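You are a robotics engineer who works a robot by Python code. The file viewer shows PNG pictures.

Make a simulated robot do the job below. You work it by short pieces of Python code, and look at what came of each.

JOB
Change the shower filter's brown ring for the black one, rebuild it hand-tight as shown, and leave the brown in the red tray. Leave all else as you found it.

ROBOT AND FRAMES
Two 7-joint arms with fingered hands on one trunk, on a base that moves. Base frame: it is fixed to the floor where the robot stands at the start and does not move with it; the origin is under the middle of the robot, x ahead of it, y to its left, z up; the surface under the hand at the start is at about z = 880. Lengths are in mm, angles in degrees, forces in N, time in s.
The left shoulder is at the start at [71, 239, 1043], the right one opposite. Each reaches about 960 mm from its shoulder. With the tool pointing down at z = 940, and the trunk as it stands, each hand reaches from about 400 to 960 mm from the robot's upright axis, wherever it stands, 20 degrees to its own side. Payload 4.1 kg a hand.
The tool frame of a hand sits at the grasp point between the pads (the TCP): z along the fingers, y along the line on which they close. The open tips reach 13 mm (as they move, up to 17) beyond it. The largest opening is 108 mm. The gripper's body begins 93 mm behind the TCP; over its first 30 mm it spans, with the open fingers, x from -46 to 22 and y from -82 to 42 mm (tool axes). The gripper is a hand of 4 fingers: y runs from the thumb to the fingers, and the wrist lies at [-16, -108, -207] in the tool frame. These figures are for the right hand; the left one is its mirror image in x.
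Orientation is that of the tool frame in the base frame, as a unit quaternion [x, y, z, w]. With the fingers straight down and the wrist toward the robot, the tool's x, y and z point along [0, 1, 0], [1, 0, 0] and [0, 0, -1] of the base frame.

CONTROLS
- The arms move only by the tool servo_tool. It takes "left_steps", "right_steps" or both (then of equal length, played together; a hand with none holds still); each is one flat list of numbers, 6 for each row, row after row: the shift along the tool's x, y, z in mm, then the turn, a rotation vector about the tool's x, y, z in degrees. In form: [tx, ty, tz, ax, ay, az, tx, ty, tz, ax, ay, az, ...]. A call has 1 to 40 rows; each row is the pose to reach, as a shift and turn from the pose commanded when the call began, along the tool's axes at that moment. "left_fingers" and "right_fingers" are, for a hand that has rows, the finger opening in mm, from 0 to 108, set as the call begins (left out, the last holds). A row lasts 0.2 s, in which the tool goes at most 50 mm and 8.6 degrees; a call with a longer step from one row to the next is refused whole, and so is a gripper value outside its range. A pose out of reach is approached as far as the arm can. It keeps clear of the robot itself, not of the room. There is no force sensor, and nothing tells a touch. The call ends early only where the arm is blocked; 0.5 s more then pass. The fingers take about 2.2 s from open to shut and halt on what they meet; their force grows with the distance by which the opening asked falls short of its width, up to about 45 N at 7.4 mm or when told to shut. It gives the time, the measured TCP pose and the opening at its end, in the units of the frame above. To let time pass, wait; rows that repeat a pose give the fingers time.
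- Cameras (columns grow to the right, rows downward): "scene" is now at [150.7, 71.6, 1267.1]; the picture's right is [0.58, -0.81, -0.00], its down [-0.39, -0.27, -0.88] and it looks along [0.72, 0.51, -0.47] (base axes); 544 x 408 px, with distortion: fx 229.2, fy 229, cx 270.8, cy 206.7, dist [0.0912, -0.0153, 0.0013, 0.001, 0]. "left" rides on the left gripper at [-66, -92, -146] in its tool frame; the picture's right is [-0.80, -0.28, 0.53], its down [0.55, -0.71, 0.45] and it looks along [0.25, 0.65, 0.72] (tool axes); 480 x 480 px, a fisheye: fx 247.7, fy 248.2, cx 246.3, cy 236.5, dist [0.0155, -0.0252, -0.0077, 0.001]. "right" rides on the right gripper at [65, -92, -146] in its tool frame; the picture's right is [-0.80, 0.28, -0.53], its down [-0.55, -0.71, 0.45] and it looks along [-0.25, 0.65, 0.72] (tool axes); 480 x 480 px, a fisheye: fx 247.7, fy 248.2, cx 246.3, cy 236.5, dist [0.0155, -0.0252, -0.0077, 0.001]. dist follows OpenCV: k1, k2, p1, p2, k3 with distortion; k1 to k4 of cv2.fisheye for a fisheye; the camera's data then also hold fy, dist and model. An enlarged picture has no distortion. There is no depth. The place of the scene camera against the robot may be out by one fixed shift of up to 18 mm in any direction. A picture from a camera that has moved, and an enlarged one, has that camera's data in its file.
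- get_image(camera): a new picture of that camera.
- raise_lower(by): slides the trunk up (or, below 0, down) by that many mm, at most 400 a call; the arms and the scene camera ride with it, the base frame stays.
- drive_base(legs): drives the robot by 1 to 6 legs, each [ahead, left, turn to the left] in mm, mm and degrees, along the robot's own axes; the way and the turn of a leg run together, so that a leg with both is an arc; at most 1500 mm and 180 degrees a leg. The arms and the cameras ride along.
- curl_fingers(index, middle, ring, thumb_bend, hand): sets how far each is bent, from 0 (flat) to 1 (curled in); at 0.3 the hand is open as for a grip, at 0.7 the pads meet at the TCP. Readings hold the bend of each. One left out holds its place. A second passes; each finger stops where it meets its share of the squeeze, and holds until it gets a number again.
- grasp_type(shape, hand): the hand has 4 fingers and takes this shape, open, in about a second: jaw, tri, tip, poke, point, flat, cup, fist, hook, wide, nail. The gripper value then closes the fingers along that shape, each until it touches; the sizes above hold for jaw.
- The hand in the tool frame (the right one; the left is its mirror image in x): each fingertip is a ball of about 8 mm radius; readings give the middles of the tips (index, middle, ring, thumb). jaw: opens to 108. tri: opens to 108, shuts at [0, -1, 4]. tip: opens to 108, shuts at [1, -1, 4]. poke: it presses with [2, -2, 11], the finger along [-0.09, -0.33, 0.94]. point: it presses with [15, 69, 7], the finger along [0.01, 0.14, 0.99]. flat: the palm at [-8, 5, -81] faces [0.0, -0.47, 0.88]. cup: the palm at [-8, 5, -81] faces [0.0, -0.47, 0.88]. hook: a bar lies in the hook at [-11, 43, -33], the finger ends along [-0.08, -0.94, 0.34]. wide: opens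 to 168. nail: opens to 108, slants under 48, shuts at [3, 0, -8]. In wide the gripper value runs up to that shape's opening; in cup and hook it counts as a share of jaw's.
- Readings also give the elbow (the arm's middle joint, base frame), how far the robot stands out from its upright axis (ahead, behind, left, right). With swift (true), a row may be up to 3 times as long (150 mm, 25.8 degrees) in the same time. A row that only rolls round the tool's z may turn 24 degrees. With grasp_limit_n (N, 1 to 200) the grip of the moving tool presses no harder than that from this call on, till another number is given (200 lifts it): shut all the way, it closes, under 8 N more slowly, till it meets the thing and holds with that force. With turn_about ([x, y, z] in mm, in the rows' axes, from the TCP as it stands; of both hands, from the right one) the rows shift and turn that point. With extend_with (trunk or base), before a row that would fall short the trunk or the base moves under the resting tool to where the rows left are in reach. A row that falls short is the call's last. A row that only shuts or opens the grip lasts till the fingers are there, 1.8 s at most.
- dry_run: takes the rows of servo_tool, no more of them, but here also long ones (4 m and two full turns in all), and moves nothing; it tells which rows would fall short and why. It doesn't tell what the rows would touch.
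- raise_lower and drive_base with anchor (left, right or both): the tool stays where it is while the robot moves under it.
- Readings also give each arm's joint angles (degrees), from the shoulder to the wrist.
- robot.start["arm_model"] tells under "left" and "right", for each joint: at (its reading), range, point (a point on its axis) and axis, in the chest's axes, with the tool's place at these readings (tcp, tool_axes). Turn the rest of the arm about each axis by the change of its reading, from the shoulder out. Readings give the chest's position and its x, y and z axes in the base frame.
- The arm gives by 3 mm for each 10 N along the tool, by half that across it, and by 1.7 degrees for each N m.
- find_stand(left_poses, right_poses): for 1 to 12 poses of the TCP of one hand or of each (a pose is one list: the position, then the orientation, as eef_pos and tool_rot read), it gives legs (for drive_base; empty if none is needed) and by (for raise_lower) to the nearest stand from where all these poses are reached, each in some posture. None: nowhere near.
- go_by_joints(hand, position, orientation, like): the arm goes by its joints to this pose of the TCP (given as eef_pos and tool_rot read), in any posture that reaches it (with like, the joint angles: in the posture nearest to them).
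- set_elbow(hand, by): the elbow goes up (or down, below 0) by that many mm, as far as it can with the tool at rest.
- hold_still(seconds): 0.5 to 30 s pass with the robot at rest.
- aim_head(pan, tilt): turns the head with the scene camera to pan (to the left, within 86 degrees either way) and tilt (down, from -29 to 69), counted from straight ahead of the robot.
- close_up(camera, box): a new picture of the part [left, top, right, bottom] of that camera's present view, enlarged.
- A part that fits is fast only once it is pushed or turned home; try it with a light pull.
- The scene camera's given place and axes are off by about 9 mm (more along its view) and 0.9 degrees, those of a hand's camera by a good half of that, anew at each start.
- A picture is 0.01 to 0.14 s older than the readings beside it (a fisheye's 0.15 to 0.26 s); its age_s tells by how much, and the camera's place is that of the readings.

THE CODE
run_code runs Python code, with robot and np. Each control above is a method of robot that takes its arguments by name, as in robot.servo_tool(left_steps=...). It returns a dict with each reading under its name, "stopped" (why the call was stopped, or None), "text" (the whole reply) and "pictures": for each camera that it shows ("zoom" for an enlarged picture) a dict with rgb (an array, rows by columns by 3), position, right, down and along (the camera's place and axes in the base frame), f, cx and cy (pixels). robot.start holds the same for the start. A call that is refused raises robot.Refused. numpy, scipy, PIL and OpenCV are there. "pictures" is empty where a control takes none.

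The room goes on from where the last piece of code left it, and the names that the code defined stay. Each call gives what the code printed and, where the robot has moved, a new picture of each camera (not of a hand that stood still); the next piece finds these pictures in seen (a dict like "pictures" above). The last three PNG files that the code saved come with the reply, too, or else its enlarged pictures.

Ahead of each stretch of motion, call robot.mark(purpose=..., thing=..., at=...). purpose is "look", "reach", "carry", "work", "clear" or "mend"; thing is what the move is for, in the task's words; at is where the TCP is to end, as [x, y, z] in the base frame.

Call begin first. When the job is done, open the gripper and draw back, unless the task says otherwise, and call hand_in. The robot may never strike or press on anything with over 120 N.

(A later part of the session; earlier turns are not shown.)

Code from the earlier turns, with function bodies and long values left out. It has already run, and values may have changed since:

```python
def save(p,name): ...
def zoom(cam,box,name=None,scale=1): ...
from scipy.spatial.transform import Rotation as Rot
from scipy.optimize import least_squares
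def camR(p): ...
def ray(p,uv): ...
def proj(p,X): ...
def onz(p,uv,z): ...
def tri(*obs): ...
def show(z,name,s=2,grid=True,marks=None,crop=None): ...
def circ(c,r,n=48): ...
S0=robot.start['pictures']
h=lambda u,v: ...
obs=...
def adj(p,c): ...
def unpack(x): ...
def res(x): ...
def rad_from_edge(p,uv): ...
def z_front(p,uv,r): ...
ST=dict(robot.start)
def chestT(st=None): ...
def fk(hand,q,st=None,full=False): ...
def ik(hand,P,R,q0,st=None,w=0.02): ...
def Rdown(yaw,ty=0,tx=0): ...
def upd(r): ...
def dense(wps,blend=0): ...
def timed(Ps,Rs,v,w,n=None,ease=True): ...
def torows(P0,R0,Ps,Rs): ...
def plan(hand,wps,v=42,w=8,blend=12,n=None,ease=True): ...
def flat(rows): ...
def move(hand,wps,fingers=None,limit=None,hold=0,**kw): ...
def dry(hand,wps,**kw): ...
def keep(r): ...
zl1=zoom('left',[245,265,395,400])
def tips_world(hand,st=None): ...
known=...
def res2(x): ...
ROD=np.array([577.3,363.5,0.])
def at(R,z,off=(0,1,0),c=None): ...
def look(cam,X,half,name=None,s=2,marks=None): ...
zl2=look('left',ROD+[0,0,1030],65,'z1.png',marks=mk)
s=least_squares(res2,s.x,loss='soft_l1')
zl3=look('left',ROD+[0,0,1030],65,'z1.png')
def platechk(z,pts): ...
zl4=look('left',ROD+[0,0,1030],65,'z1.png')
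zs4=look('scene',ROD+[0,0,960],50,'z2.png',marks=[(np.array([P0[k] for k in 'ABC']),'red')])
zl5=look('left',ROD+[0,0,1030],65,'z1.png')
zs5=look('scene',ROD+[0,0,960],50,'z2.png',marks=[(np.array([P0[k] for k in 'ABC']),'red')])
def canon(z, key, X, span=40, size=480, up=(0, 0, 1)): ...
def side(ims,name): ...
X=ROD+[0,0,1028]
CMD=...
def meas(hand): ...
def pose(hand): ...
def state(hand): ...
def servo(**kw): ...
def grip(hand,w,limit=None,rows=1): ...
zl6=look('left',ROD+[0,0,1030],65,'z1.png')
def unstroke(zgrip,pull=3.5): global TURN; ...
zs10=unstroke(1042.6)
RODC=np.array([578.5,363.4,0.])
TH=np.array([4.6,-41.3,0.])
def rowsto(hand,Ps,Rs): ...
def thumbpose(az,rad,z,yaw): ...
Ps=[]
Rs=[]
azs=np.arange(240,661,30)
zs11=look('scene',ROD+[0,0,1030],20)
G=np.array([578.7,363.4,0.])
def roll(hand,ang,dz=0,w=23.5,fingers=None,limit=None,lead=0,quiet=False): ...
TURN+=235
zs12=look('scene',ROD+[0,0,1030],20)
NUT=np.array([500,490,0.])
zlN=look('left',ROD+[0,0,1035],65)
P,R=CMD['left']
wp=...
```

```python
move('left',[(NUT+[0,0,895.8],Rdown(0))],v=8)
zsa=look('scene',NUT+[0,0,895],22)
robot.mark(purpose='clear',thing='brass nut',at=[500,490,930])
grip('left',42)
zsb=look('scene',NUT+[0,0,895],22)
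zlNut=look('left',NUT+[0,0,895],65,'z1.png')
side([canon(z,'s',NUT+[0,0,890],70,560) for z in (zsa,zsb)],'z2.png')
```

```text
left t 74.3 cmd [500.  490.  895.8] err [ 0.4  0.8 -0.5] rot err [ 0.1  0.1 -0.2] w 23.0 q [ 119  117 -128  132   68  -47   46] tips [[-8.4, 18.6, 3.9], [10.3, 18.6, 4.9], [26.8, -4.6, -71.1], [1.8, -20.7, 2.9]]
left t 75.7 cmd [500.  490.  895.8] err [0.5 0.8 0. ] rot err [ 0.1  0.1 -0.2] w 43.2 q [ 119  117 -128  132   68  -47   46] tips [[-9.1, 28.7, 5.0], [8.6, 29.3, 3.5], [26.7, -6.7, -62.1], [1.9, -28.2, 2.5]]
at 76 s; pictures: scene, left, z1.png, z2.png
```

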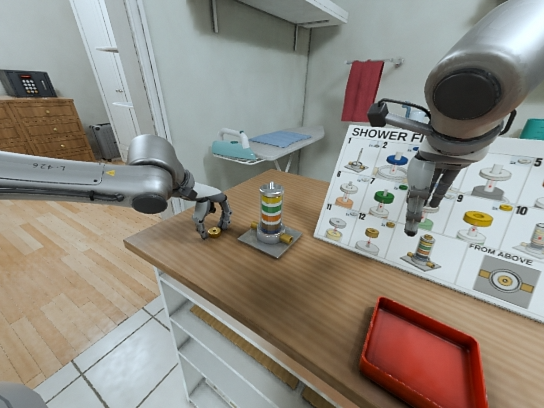

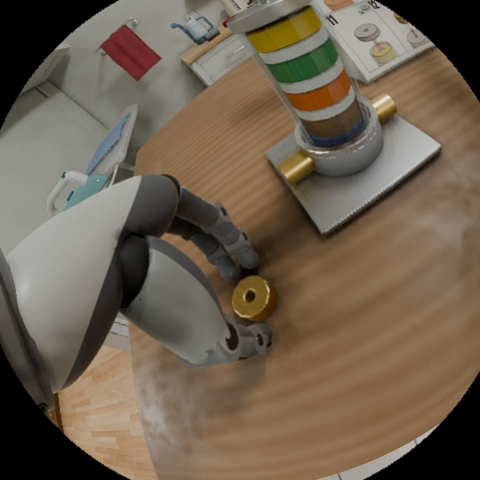

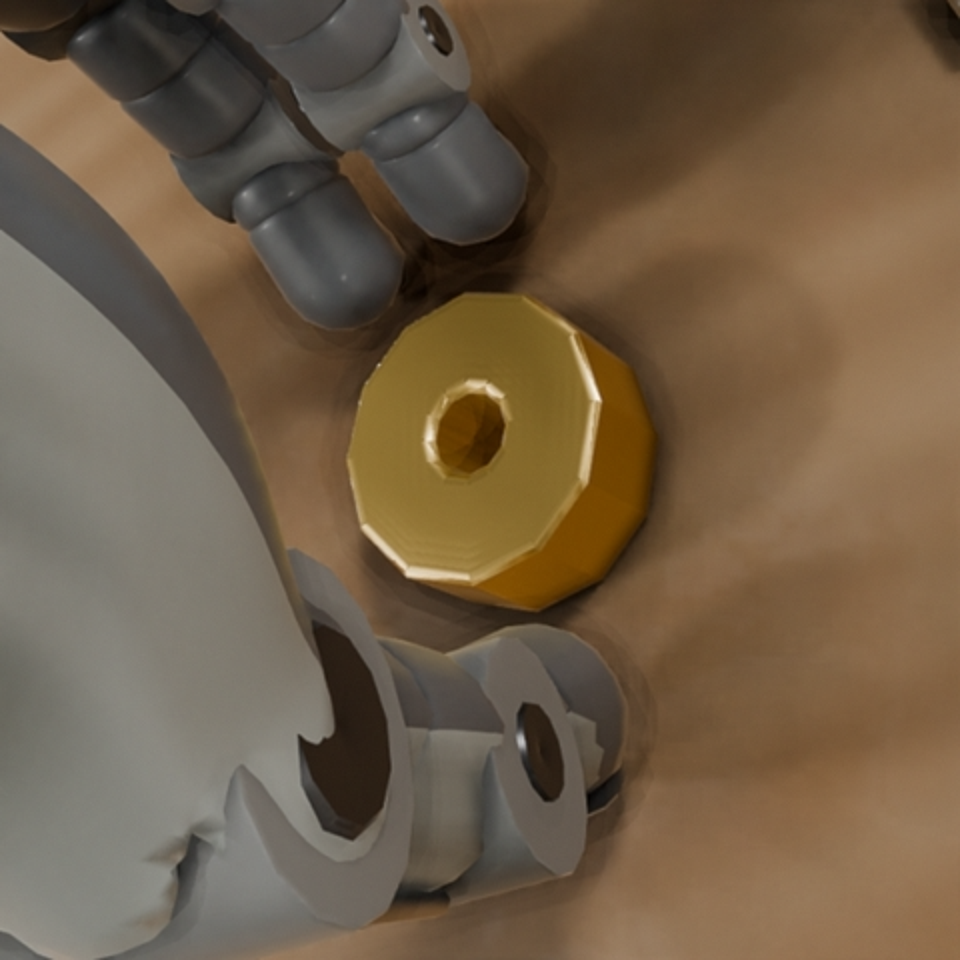

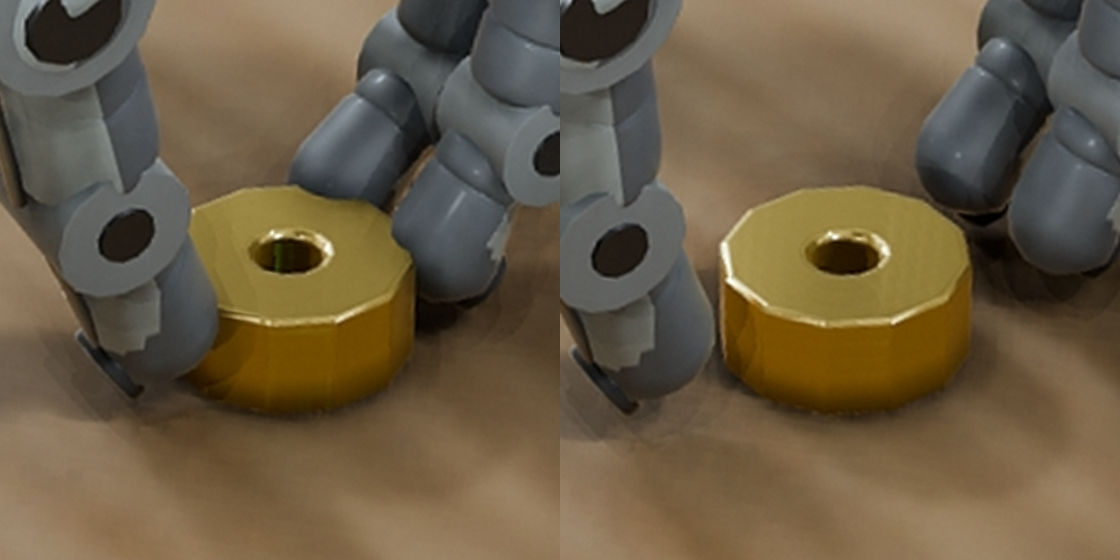

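```python
R0=Rdown(0)
robot.mark(purpose='reach',thing='clear tube with its cap',at=[578.7,363.4,1011])
move('left',[(NUT+[0,0,990],R0),(np.array([550,430,1062.]),R0),(G+[0,0,1062],R0),(G+[0,0,1011],R0)],fingers=80,blend=10)
zl=look('left',ROD+[0,0,1000],85,'z1.png')
zs=look('scene',ROD+[0,0,1010],30,'z2.png')
```

```text
left t 78.2 cmd [ 578.7  363.4 1011. ] err [2.5 2.1 1.8] rot err [ 0.1  0.1 -0.2] w 79.2 q [ 122   96 -112  128   80  -59   60] tips [[-8.6, 47.7, 4.1], [8.5, 47.5, 3.9], [26.5, -7.0, -60.3], [4.5, -48.1, 3.2]]
at 78 s; pictures: scene, left, z1.png, z2.png
```

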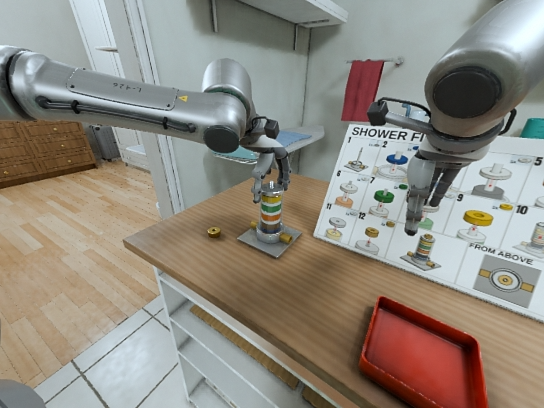

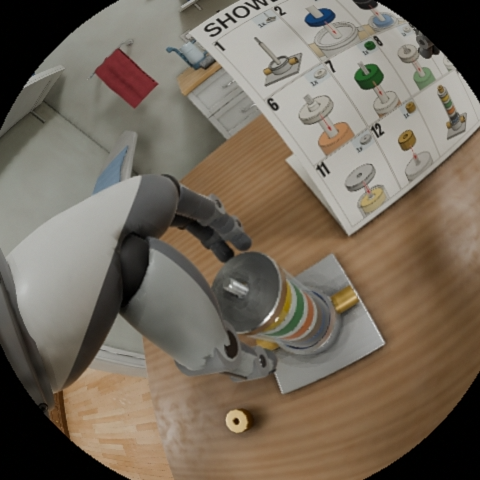

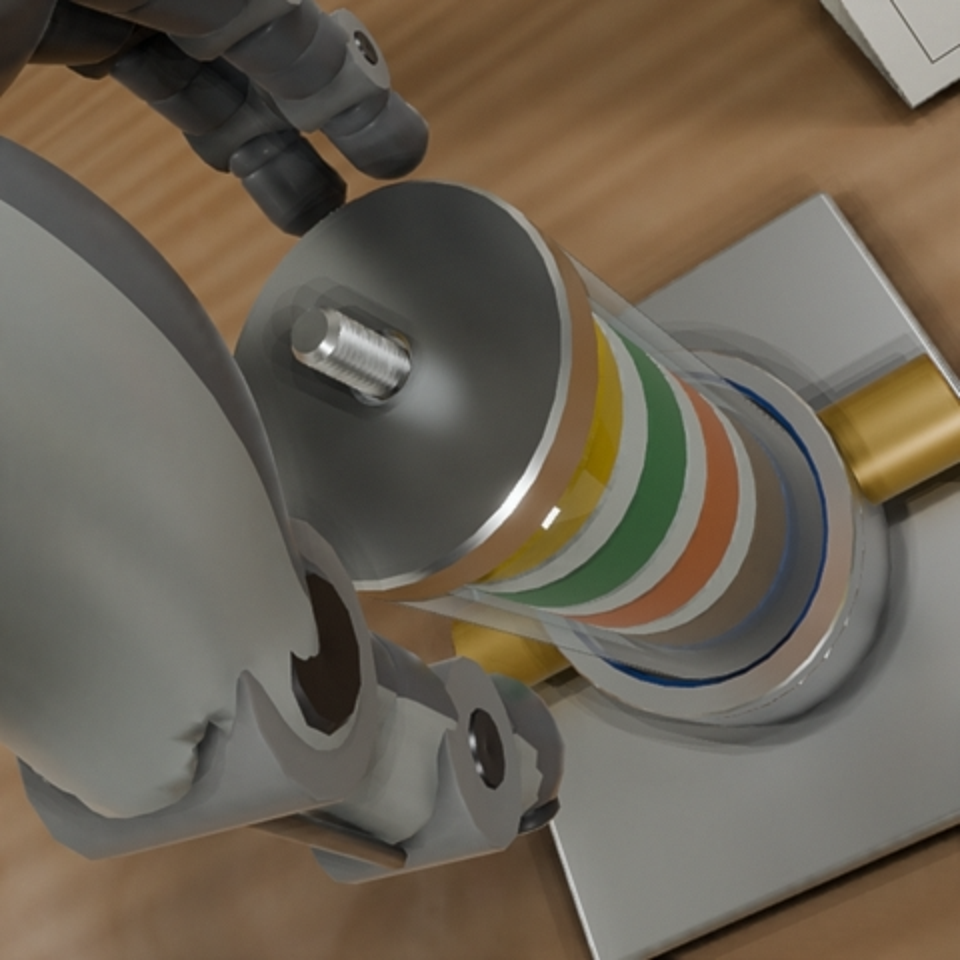

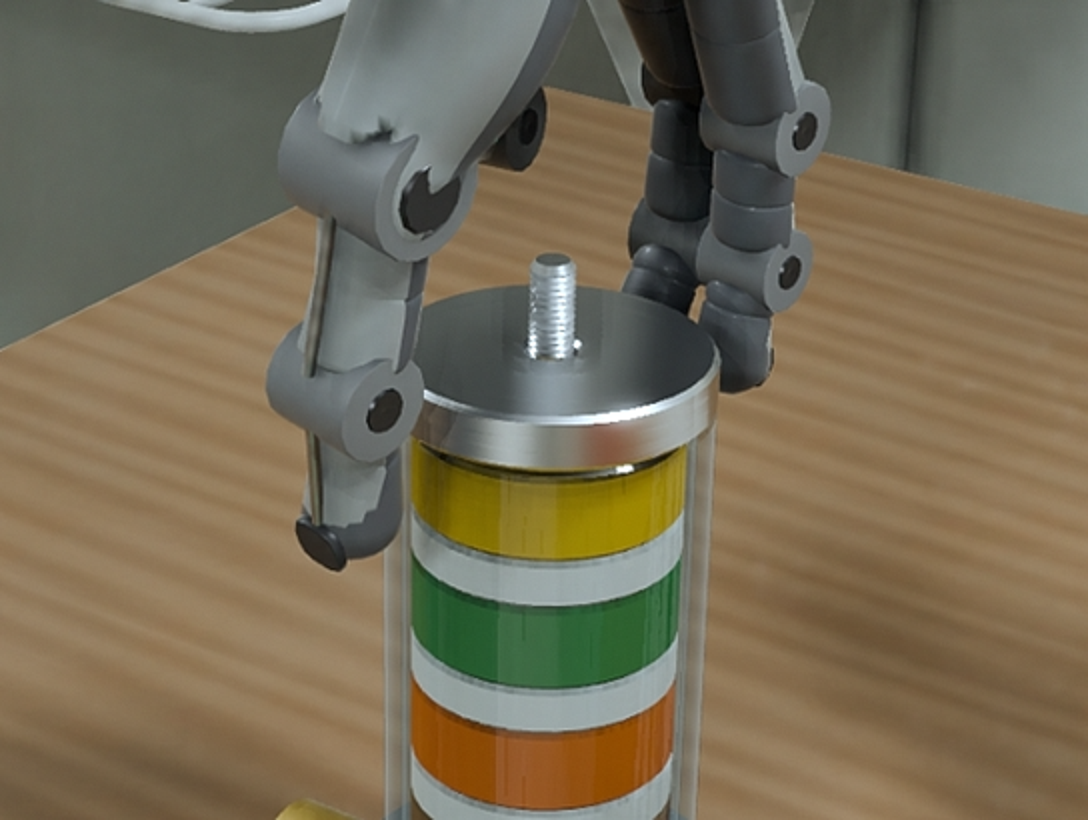

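```python
zl7=zl
zl7b=zoom('left',[255,240,400,400]);show(zl7b,'z1.png',2)
ST7=dict(ST);CMD7=CMD['left']
```

```text
at 78 s; pictures: z1.png
```

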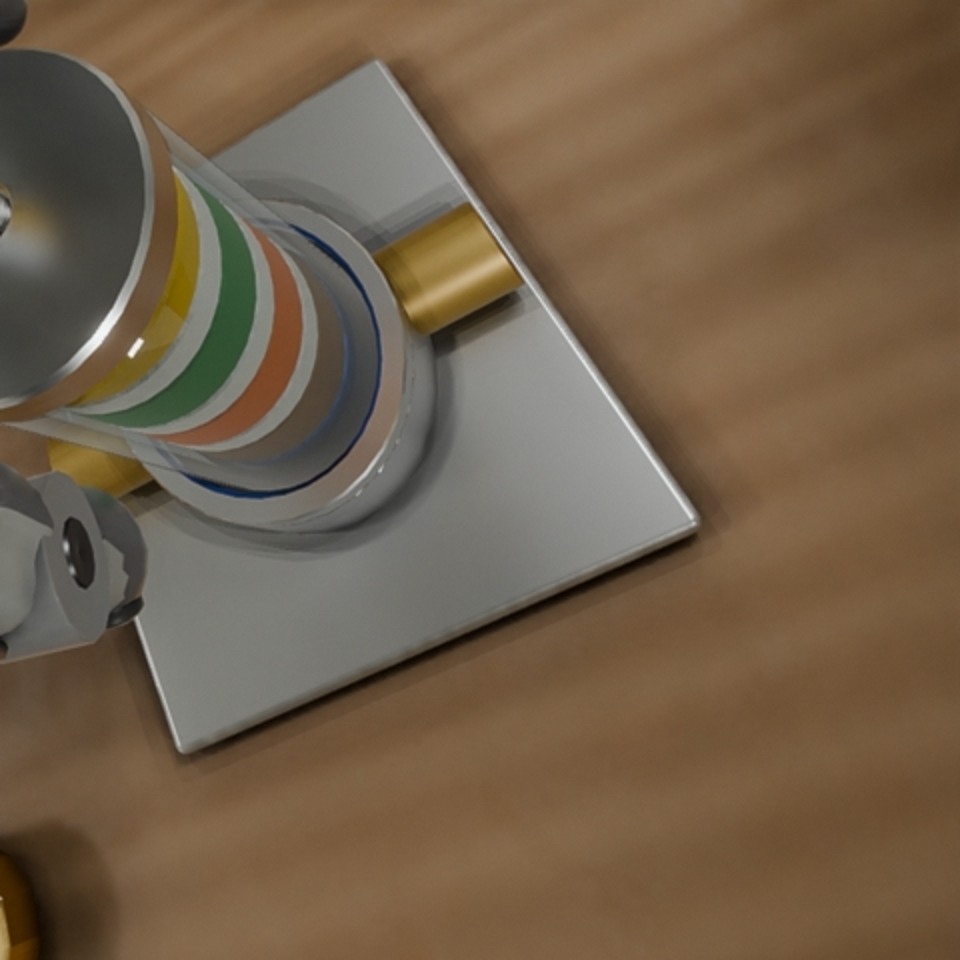

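```python
obs['T']+=[('l',zl3,h(407,416)),('l',zl5,h(420,403)),('l',zl4,h(413,416)),('l',zl6,h(436,420)),('l',zl7,h(310,331))]
obs['B']+=[('l',zl3,h(858,210)),('l',zl7b,h(698,522)),('s',zs4,h(599,793)),('s',zs5,h(601,796))]
obs['A']+=[('l',zl7b,h(183,750)),('s',zs4,h(274,636)),('s',zs5,h(276,639))]
obs['D']+=[('l',zl5,h(854,197))]
obs['C']+=[('l',zl7,h(822,196)),('l',zl7b,h(378,61)),('s',zs4,h(805,590)),('s',zs5,h(805,593))]
obs['S']+=[('l',zl7,h(913,100))]
def vkey(c,p): return (c,)+tuple(np.round(p['position'],1))
def ba(x0=None):
    keys=sorted({vkey(c,p) for l in obs.values() for c,p,uv in l}|{vkey(k[0],k[1]) for k in known})
    def pv(x,cams,c,p):
        i=keys.index(vkey(c,p));e=x[40+6*i:46+6*i];q=adj(p,np.r_[cams[c][:3],cams[c][3:]+e[3:]]);q['position']=q['position']+e[:3];return q
    def f(x):
        cams,P=unpack(x);r=[]
        for k,l in obs.items():
            for c,p,uv in l: r+=list((proj(pv(x,cams,c,p),P[k])[0]-uv)/(1.0 if 'dist' not in p else 1.5))
        for c,p,uv,Xk,sg in known:
            q=adj(p,cams[c]) if c!='s' else pv(x,cams,c,p)
            r+=list((proj(q,Xk)[0]-uv)/sg)
        r+=list(x[0:3]/[10,10,20])+list(x[3:6]/.6)+list(x[6:9]/[3,3,6])+list(x[9:12]/.35)+list(x[12:15]/[3,3,6])+list(x[15:18]/.35)
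        r+=[(P['tc'][2]-(x[20]-5))/1,(P['S'][2]-(x[20]-5+3))/1.5,(x[20]-886.3)/1]
        e=x[40:].reshape(-1,6);r+=list((e/[1,1,1,.12,.12,.12]).ravel())
        return np.array(r)
    s_=least_squares(f,np.r_[x0[:40],np.zeros(6*len(keys))],loss='soft_l1')
    return s_,keys
s,keys=ba(s.x);cams0,P0=unpack(s.x)
np.set_printoptions(precision=2)
print(s.cost,cams0,s.x[18:25])
for i,k in enumerate(keys): print(k[0],np.array(k[1:]),s.x[40+6*i:46+6*i])
print('view7',zl7['position'])
np.set_printoptions(precision=1)
```

```text
19.97674156590423 {'s': array([ 3.48,  6.69, 37.05, -0.71,  0.61, -1.01]), 'l': array([ 0.2 , -3.93, 10.  ,  0.24, -0.65,  0.19]), 'r': array([ 3.28,  1.65, -4.47, -0.14,  0.07, -0.09])} [ 578.62  363.23  886.56    0.01   60.37   60.59 1039.76]
l [ 357.6  448.  1220.9] [-0.14  0.13  0.05  0.03 -0.03  0.04]
l [ 489.1  299.2 1157.3] [-0.12  0.41  0.29 -0.04 -0.03 -0.01]
l [ 514.   456.8 1184.5] [-0.42 -0.11 -0.12  0.01  0.01 -0.  ]
l [ 544.5  473.  1227.5] [ 1.37 -0.09 -0.52 -0.05 -0.04  0.  ]
l [ 548.1  473.  1185. ] [ 0.23 -0.13 -0.02 -0.03 -0.02  0.01]
l [ 549.8  472.2 1185.6] [-0.32  0.2  -1.21 -0.02 -0.04 -0.  ]
l [ 607.7  255.5 1185.5] [ 0.13 -0.83  0.51  0.05  0.2  -0.03]
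l [ 643.3  269.7 1187.5] [-0.11  0.8   0.46  0.03 -0.02  0.  ]
r [ 516.7  153.8 1187.5] [-0.11 -0.27  0.13 -0.02  0.01 -0.01]
s [ 150.7   71.6 1267.1] [ 0.04  0.08 -0.   -0.01  0.01  0.02]
s [ 151.1   70.4 1267.9] [-0.    0.08 -0.03 -0.   -0.01 -0.02]
s [ 152.1   71.  1266.3] [-0.07 -0.21 -0.07 -0.02  0.02  0.  ]
s [ 152.1   71.  1267.2] [-0.02  0.06  0.05  0.01 -0.01 -0.  ]
s [ 152.5   70.8 1266.4] [ 0.08 -0.03 -0.01  0.    0.   -0.03]
view7 [ 489.1  299.2 1157.3]
at 78 s; pictures: none, as the robot has not moved
```

```python
ROD[:2]=P0['T'][:2]
def fresh(cam='scene'):
    r=upd(robot.get_image(camera=cam));return r
fresh();state('left')
def nudge(hand,d,fingers=None,limit=None,rows=1,drot=(0,0,0)):
    P,R=CMD[hand];a={hand+'_steps':flat([np.r_[np.array(d,float)@R,drot]]*rows)}
    if fingers is not None: a[hand+'_fingers']=fingers
    if limit is not None: a['grasp_limit_n']=limit
    r=servo(**a);state(hand);return r
nudge('left',[-1.0,-2.0,-1],fingers=0,limit=14,rows=5)
zl=look('left',ROD+[0,0,1000],85,'z1.png')
zs=look('scene',ROD+[0,0,1010],30,'z2.png')
fresh();state('left')
```

```text
left t 78.2 cmd [ 578.7  363.4 1011. ] err [2.5 2.1 1.8] rot err [ 0.1  0.1 -0.2] w 79.2 q [ 122   96 -112  128   80  -59   60] tips [[-8.6, 47.7, 4.1], [8.5, 47.5, 3.9], [26.5, -7.0, -60.3], [4.5, -48.1, 3.2]]
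left t 79.8 cmd [ 577.7  361.4 1010. ] err [2.1 1.9 0.2] rot err [ 0.1  0.1 -0.2] w 50.8 q [ 122   96 -112  128   80  -59   60] tips [[-9.1, 32.1, 4.2], [8.4, 32.2, 4.1], [26.2, -8.3, -62.3], [2.8, -34.7, 2.3]]
left t 79.8 cmd [ 577.7  361.4 1010. ] err [2.1 1.9 0.2] rot err [ 0.1  0.1 -0.2] w 50.8 q [ 122   96 -112  128   80  -59   60] tips [[-9.1, 32.1, 4.2], [8.4, 32.2, 4.1], [26.2, -8.3, -62.3], [2.8, -34.7, 2.3]]
at 80 s; pictures: scene, left, z1.png, z2.png
```

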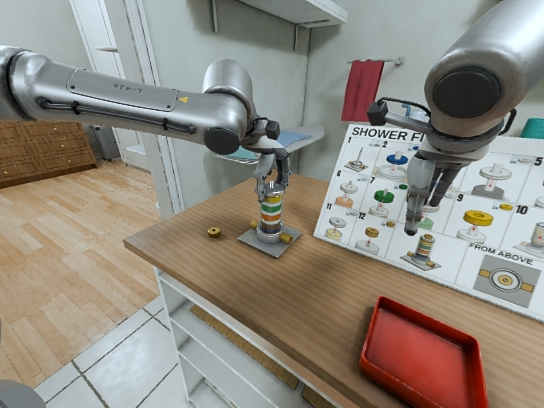

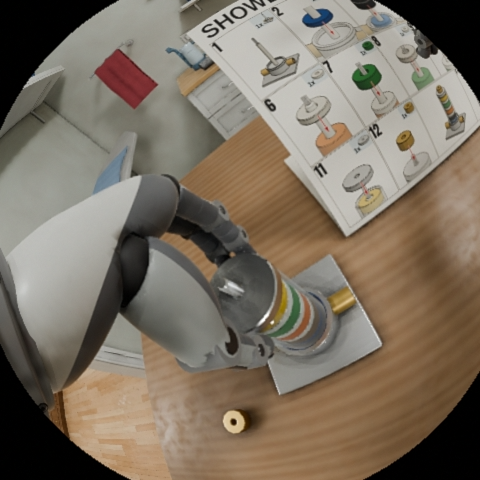

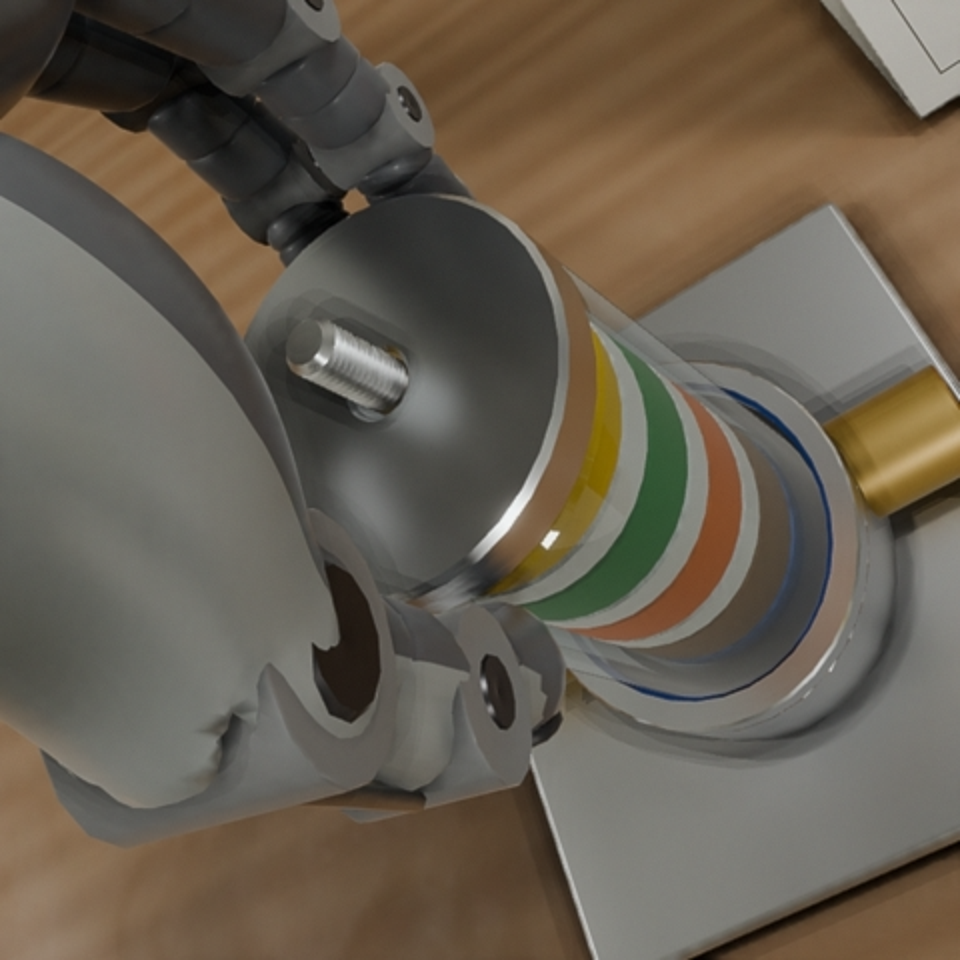

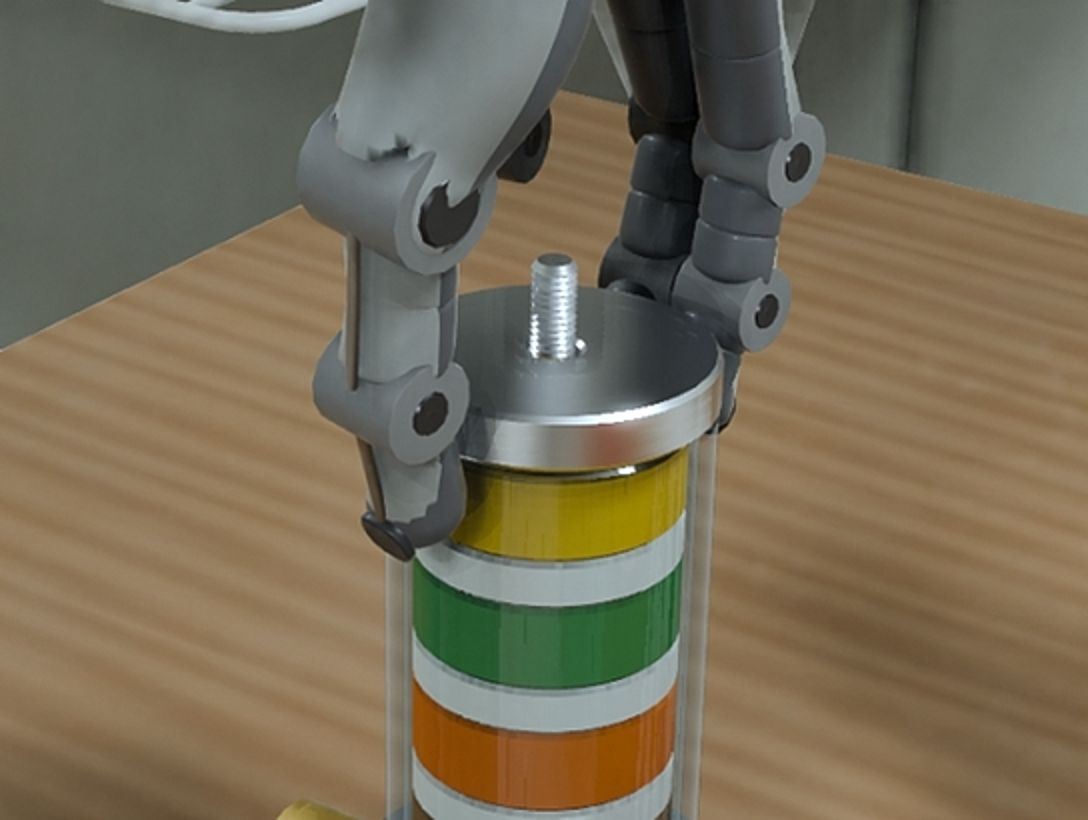

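```python
MOUNT={}
for hd,off in(('left',[-66,-92,-146.]),('right',[65,-92,-146.])):
    p=S0[hd];Rt=Rot.from_quat(robot.start[hd+'_tool_rot']).as_matrix()
    MOUNT[hd]=(np.array(off),Rt.T@camR(p))
def camtcp(hand,p=None):
    p=p or robot.get_image(camera=hand)['pictures'][hand]
    off,Rm=MOUNT[hand];R=Rot.from_matrix(camR(p)@Rm.T).as_matrix()
    return p['position']-R@off,R
def cstate(hand):
    P,R=camtcp(hand);Pc,Rc=CMD[hand]
    with np.printoptions(precision=2): print(hand,'cam tcp',P,'err',P-Pc,'rot err',np.degrees(Rot.from_matrix(Rc.T@R).as_rotvec()))
    return P,R
for z_ in (zl1,zl2,zl3,zl4,zl5,zl6,zlN,zlNut,zl7): print(camtcp('left',z_)[0])
TUBE_SEAT=cstate('left');TUBE_SEAT_CMD=CMD['left']
zlT0=zl;zsT0=look('scene',ROD+[0,0,925],30)
robot.mark(purpose='carry',thing='clear tube with its cap',at=[590,510,985])
P,R=CMD['left']
move('left',[(P+[0,0,30],R)],v=10)
cstate('left')
zl=look('left',ROD+[0,0,1000],85,'z1.png')
zs=look('scene',ROD+[0,0,980],42,'z2.png')
zsb=look('scene',ROD+[0,0,925],22,'z3.png')
```

```text
[ 575.1  364.2 1081.3]
[ 579.   364.1 1038.9]
[ 580.7  362.6 1040.1]
[ 580.7  363.9 1039.4]
[ 576.8  365.  1040. ]
[ 577.4  362.1 1041.7]
[ 577.7  363.6 1045.8]
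[502.1 491.7 896.6]
[ 580.7  365.5 1011.2]
left cam tcp [ 579.32  363.74 1011.42] err [1.62 2.34 1.42] rot err [ 0.06  0.1  -0.11]
left t 82.1 cmd [ 577.7  361.4 1040. ] err [1.7 1.8 0. ] rot err [-0.1  0.1 -0.2] w 48.2 q [ 124   96 -109  127   85  -62   57] tips [[-9.6, 30.7, 5.7], [10.2, 31.4, 3.9], [27.1, -4.4, -71.1], [2.8, -34.7, 2.3]]
left cam tcp [ 578.02  362.72 1040.05] err [0.32 1.32 0.05] rot err [ 0.06  0.04 -0.2 ]
at 82 s; pictures: scene, left, z1.png, z2.png, z3.png
```

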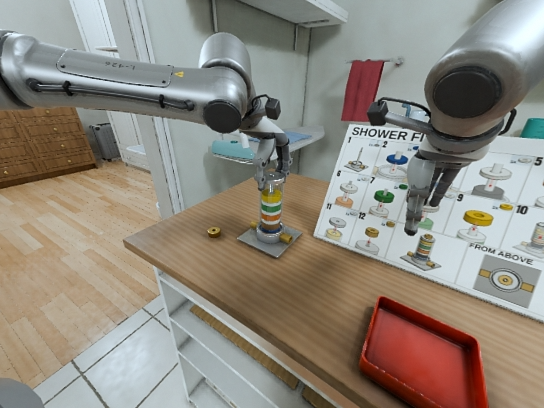

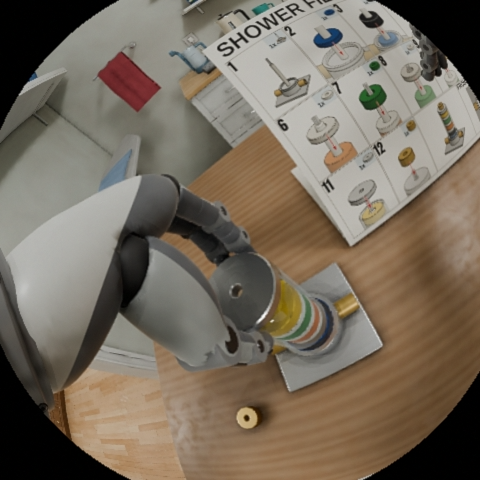

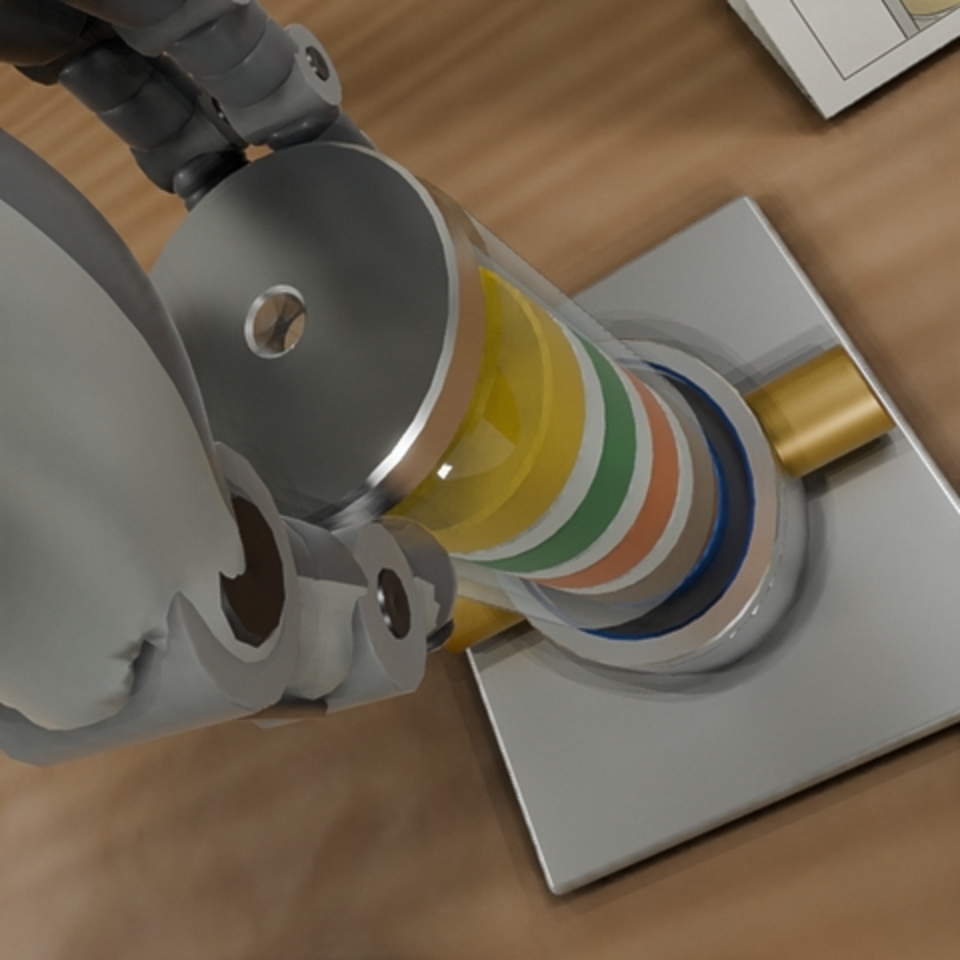

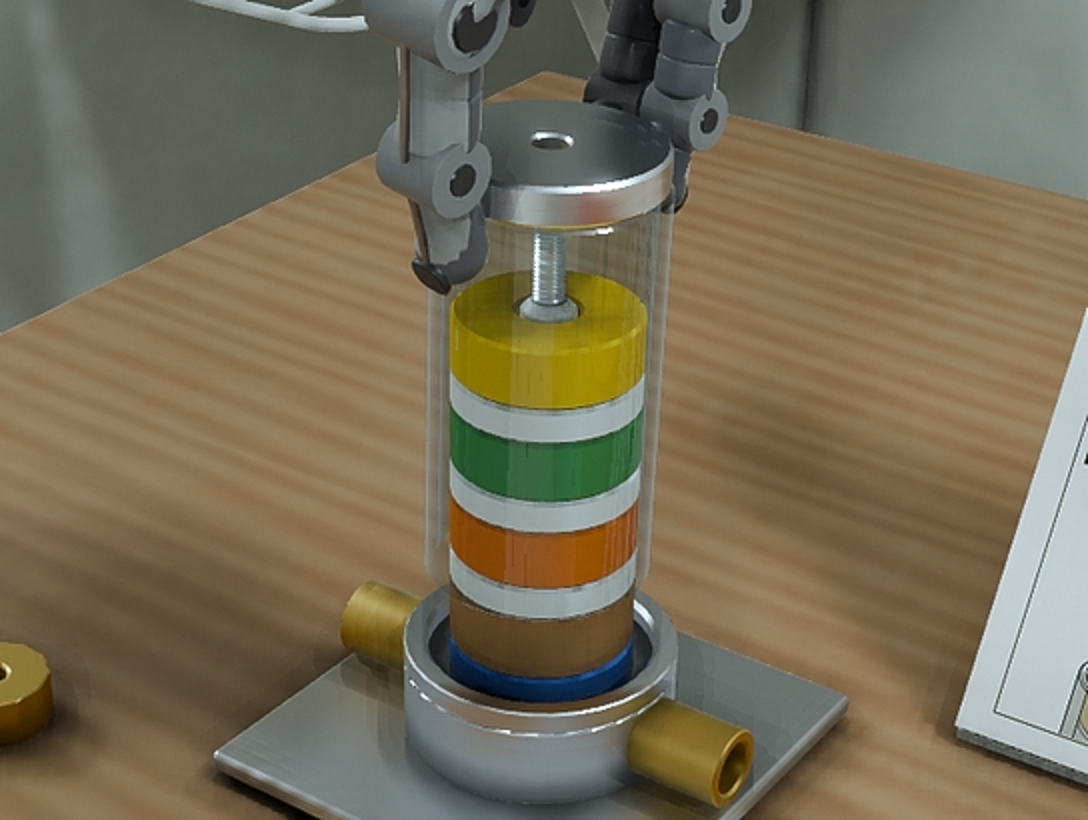

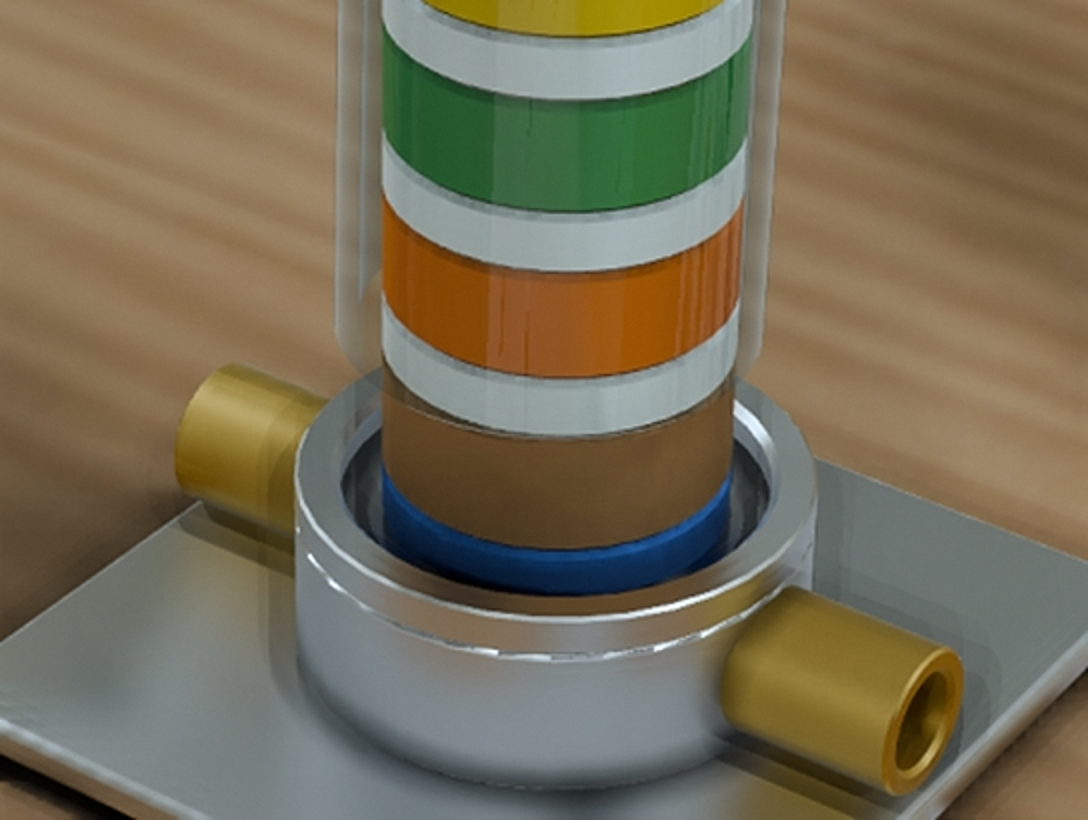

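```python
zlT30=zl;zsT30=zs
C=ROD[:2].copy()
zsbA=adj(zsb,cams0['s']);zsA=adj(zs,cams0['s'])
print('tube bottom',z_front(zsbA,h(560,440),27),rad_from_edge(zsbA,h(336,325)),rad_from_edge(zsbA,h(762,340)))
print('ring',rad_from_edge(zsbA,h(383,300)),rad_from_edge(zsbA,h(738,300)))
for n,uv,r_ in [('yel bot',(565,36),24),('w bot',(563,99),24),('gr bot',(562,212),24),('w bot',(561,272),24),('or bot',(560,378),24),('w bot',(559,436),24),('br bot',(558,550),24),('cup top',(556,618),35)]: print(n,z_front(zsbA,h(*uv),r_))
print('yel top',z_front(zsA,h(547,353),24),'cap top',z_front(zsA,h(550,190),28.5),'cap bot',z_front(zsA,h(550,226),28.5))
print('rod',rad_from_edge(zsA,h(521,312)),rad_from_edge(zsA,h(578,312)),'hole',rad_from_edge(zsA,h(514,310)),rad_from_edge(zsA,h(583,310)))
TUBE=np.array([590,510,0.])
P,R=CMD['left']
wp=[(np.r_[P[:2],1172],R),(TUBE+[0,-50,1172],R),(TUBE+[0,0,1120],R),(TUBE+[0,0,994],R)]
dry('left',wp,blend=8,v=25)
```

```text
tube bottom 938.4 (np.float64(29.8), np.float64(939.3)) (np.float64(27.3), np.float64(938.3))
ring (np.float64(23.5), np.float64(942.9)) (np.float64(23.9), np.float64(944.3))
yel bot 995.7
w bot 986.8
gr bot 970.6
w bot 961.8
or bot 945.9
w bot 937.0
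br bot 919.1
cup top 916.1
yel top 1010.4 cap top 1052.8 cap bot 1044.2
rod (np.float64(6.6), np.float64(1009.3)) (np.float64(7.2), np.float64(1009.6)) hole (np.float64(8.2), np.float64(1009.8)) (np.float64(8.4), np.float64(1010.2))
19 every row is in reach
left fingertips at the last pose, as now bent (base frame): [[622.0, 500.0, 989.0], [622.0, 520.0, 990.0], [587.0, 537.0, 1065.0], [556.0, 513.0, 991.0]]
at 82 s; pictures: scene
```

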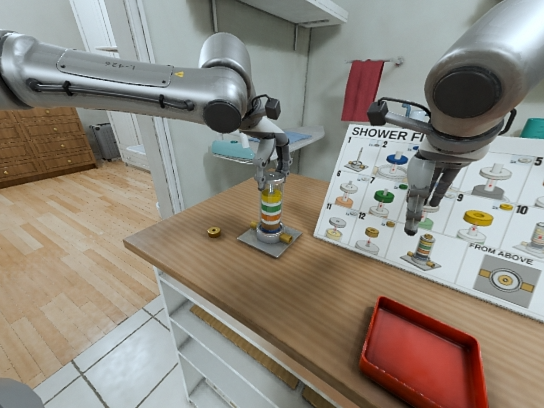

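```python
wp[-1]=(TUBE+[0,0,990],R)
move('left',wp,blend=8,v=lambda p: 16 if (p[1]<370 and p[2]<1120) else 28)
cstate('left')
zl=look('left',TUBE+[0,0,970],85,'z1.png')
zs=look('scene',TUBE+[0,0,945],36,'z2.png',marks=[(circ(TUBE+[0,0,881],28),'red')])
zsb=look('scene',ROD+[0,0,970],45,'z3.png')
```

```text
left t 86.5 cmd [590. 510. 990.] err [ 0.7 -1.8 -0.2] rot err [ 0.1  0.1 -0.3] w 47.8 q [ 114  104 -111  114   88  -53   35] tips [[-9.6, 30.7, 5.7], [10.2, 31.4, 3.9], [27.1, -4.4, -71.1], [2.8, -34.7, 2.3]]
left cam tcp [590.61 509.36 989.99] err [ 0.61 -0.65 -0.01] rot err [-0.05  0.17 -0.19]
at 87 s; pictures: scene, left, z1.png, z2.png, z3.png
```

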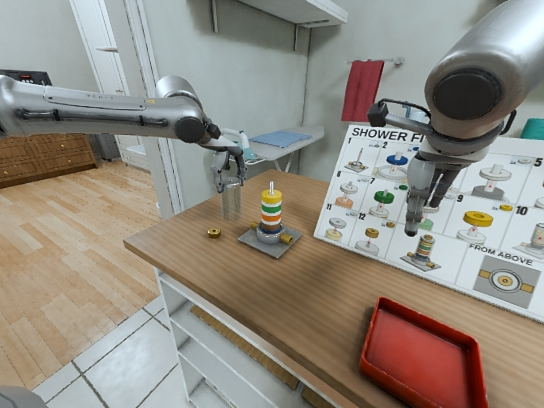

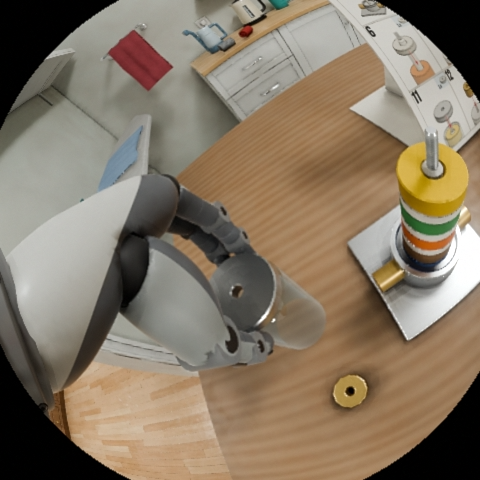

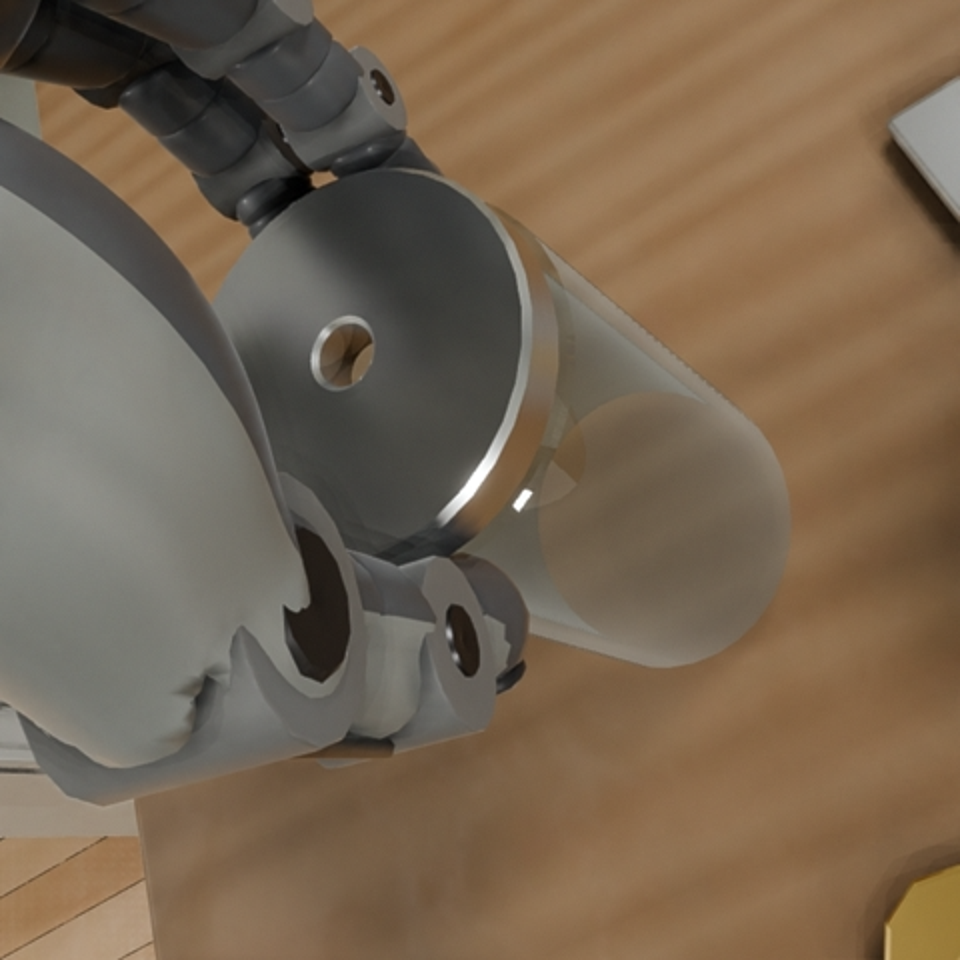

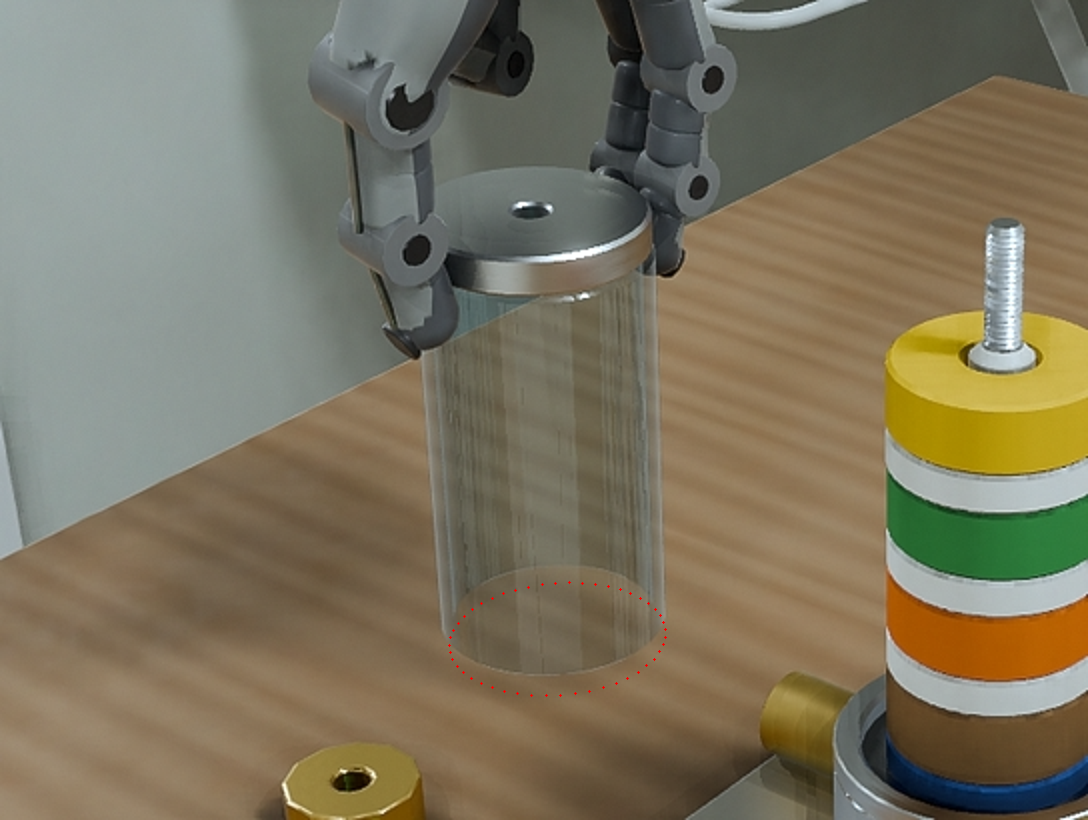

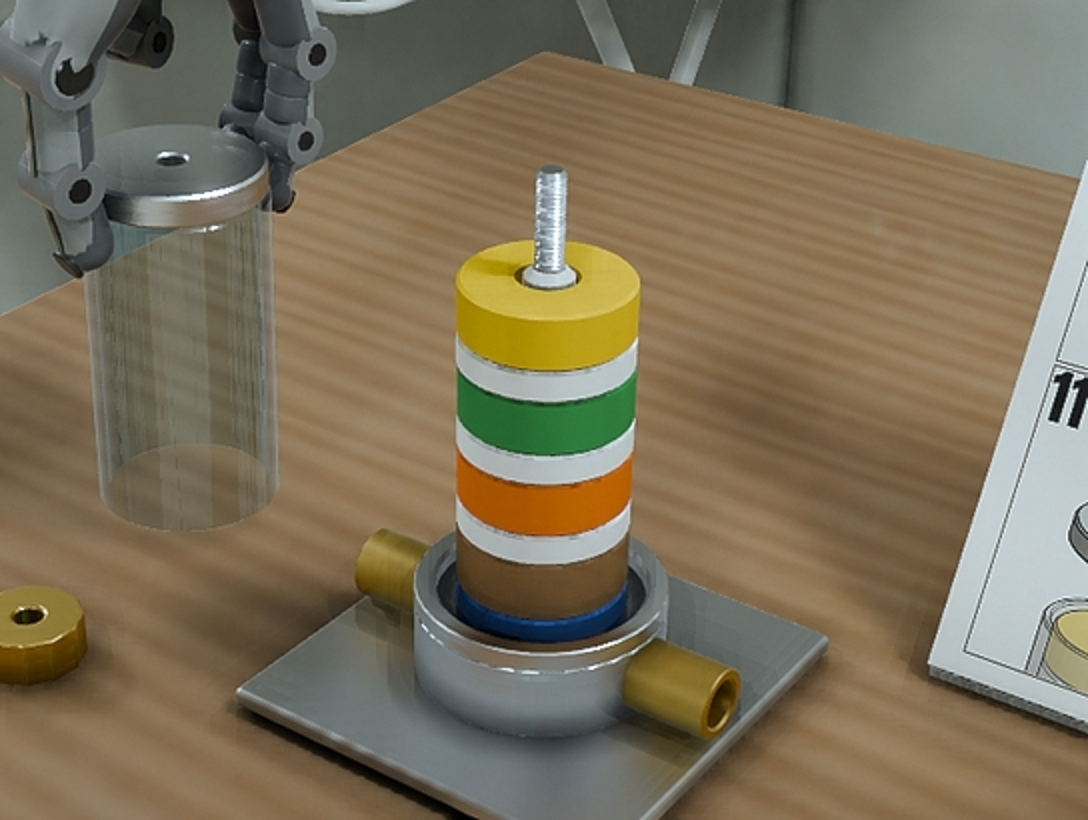

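```python
zlTheld=zl
move('left',[(TUBE+[0,0,982.3],R0)],v=6)
zsa=look('scene',TUBE+[0,0,945],36)
robot.mark(purpose='clear',thing='clear tube with its cap',at=[590,510,1030])
grip('left',78)
TUBE_CMD=CMD['left'];TUBE_TCP=cstate('left')
zsb=look('scene',TUBE+[0,0,945],36)
zlTdown=look('left',TUBE+[0,0,970],85,'z1.png')
side([canon(z,'s',TUBE+[0,0,945],160,560) for z in (zsa,zsb)],'z2.png')
```

```text
left t 87.6 cmd [590.  510.  982.3] err [ 1.2 -1.2  1.4] rot err [ 0.1  0.1 -0.2] w 47.7 q [ 114  104 -111  114   87  -52   35] tips [[-9.6, 30.7, 5.7], [8.5, 30.8, 5.0], [27.1, -4.4, -71.1], [2.8, -34.7, 2.3]]
left t 89.2 cmd [590.  510.  982.3] err [ 1.5 -0.7  1.4] rot err [ 0.1  0.1 -0.2] w 79.8 q [ 114  104 -111  114   87  -52   35] tips [[-10.0, 46.3, 5.2], [9.0, 45.8, 3.5], [26.1, -8.7, -59.5], [4.6, -47.2, 2.7]]
left cam tcp [591.69 510.06 982.18] err [ 1.68  0.06 -0.12] rot err [ 0.   -0.01 -0.18]
at 89 s; pictures: scene, left, z1.png, z2.png
```

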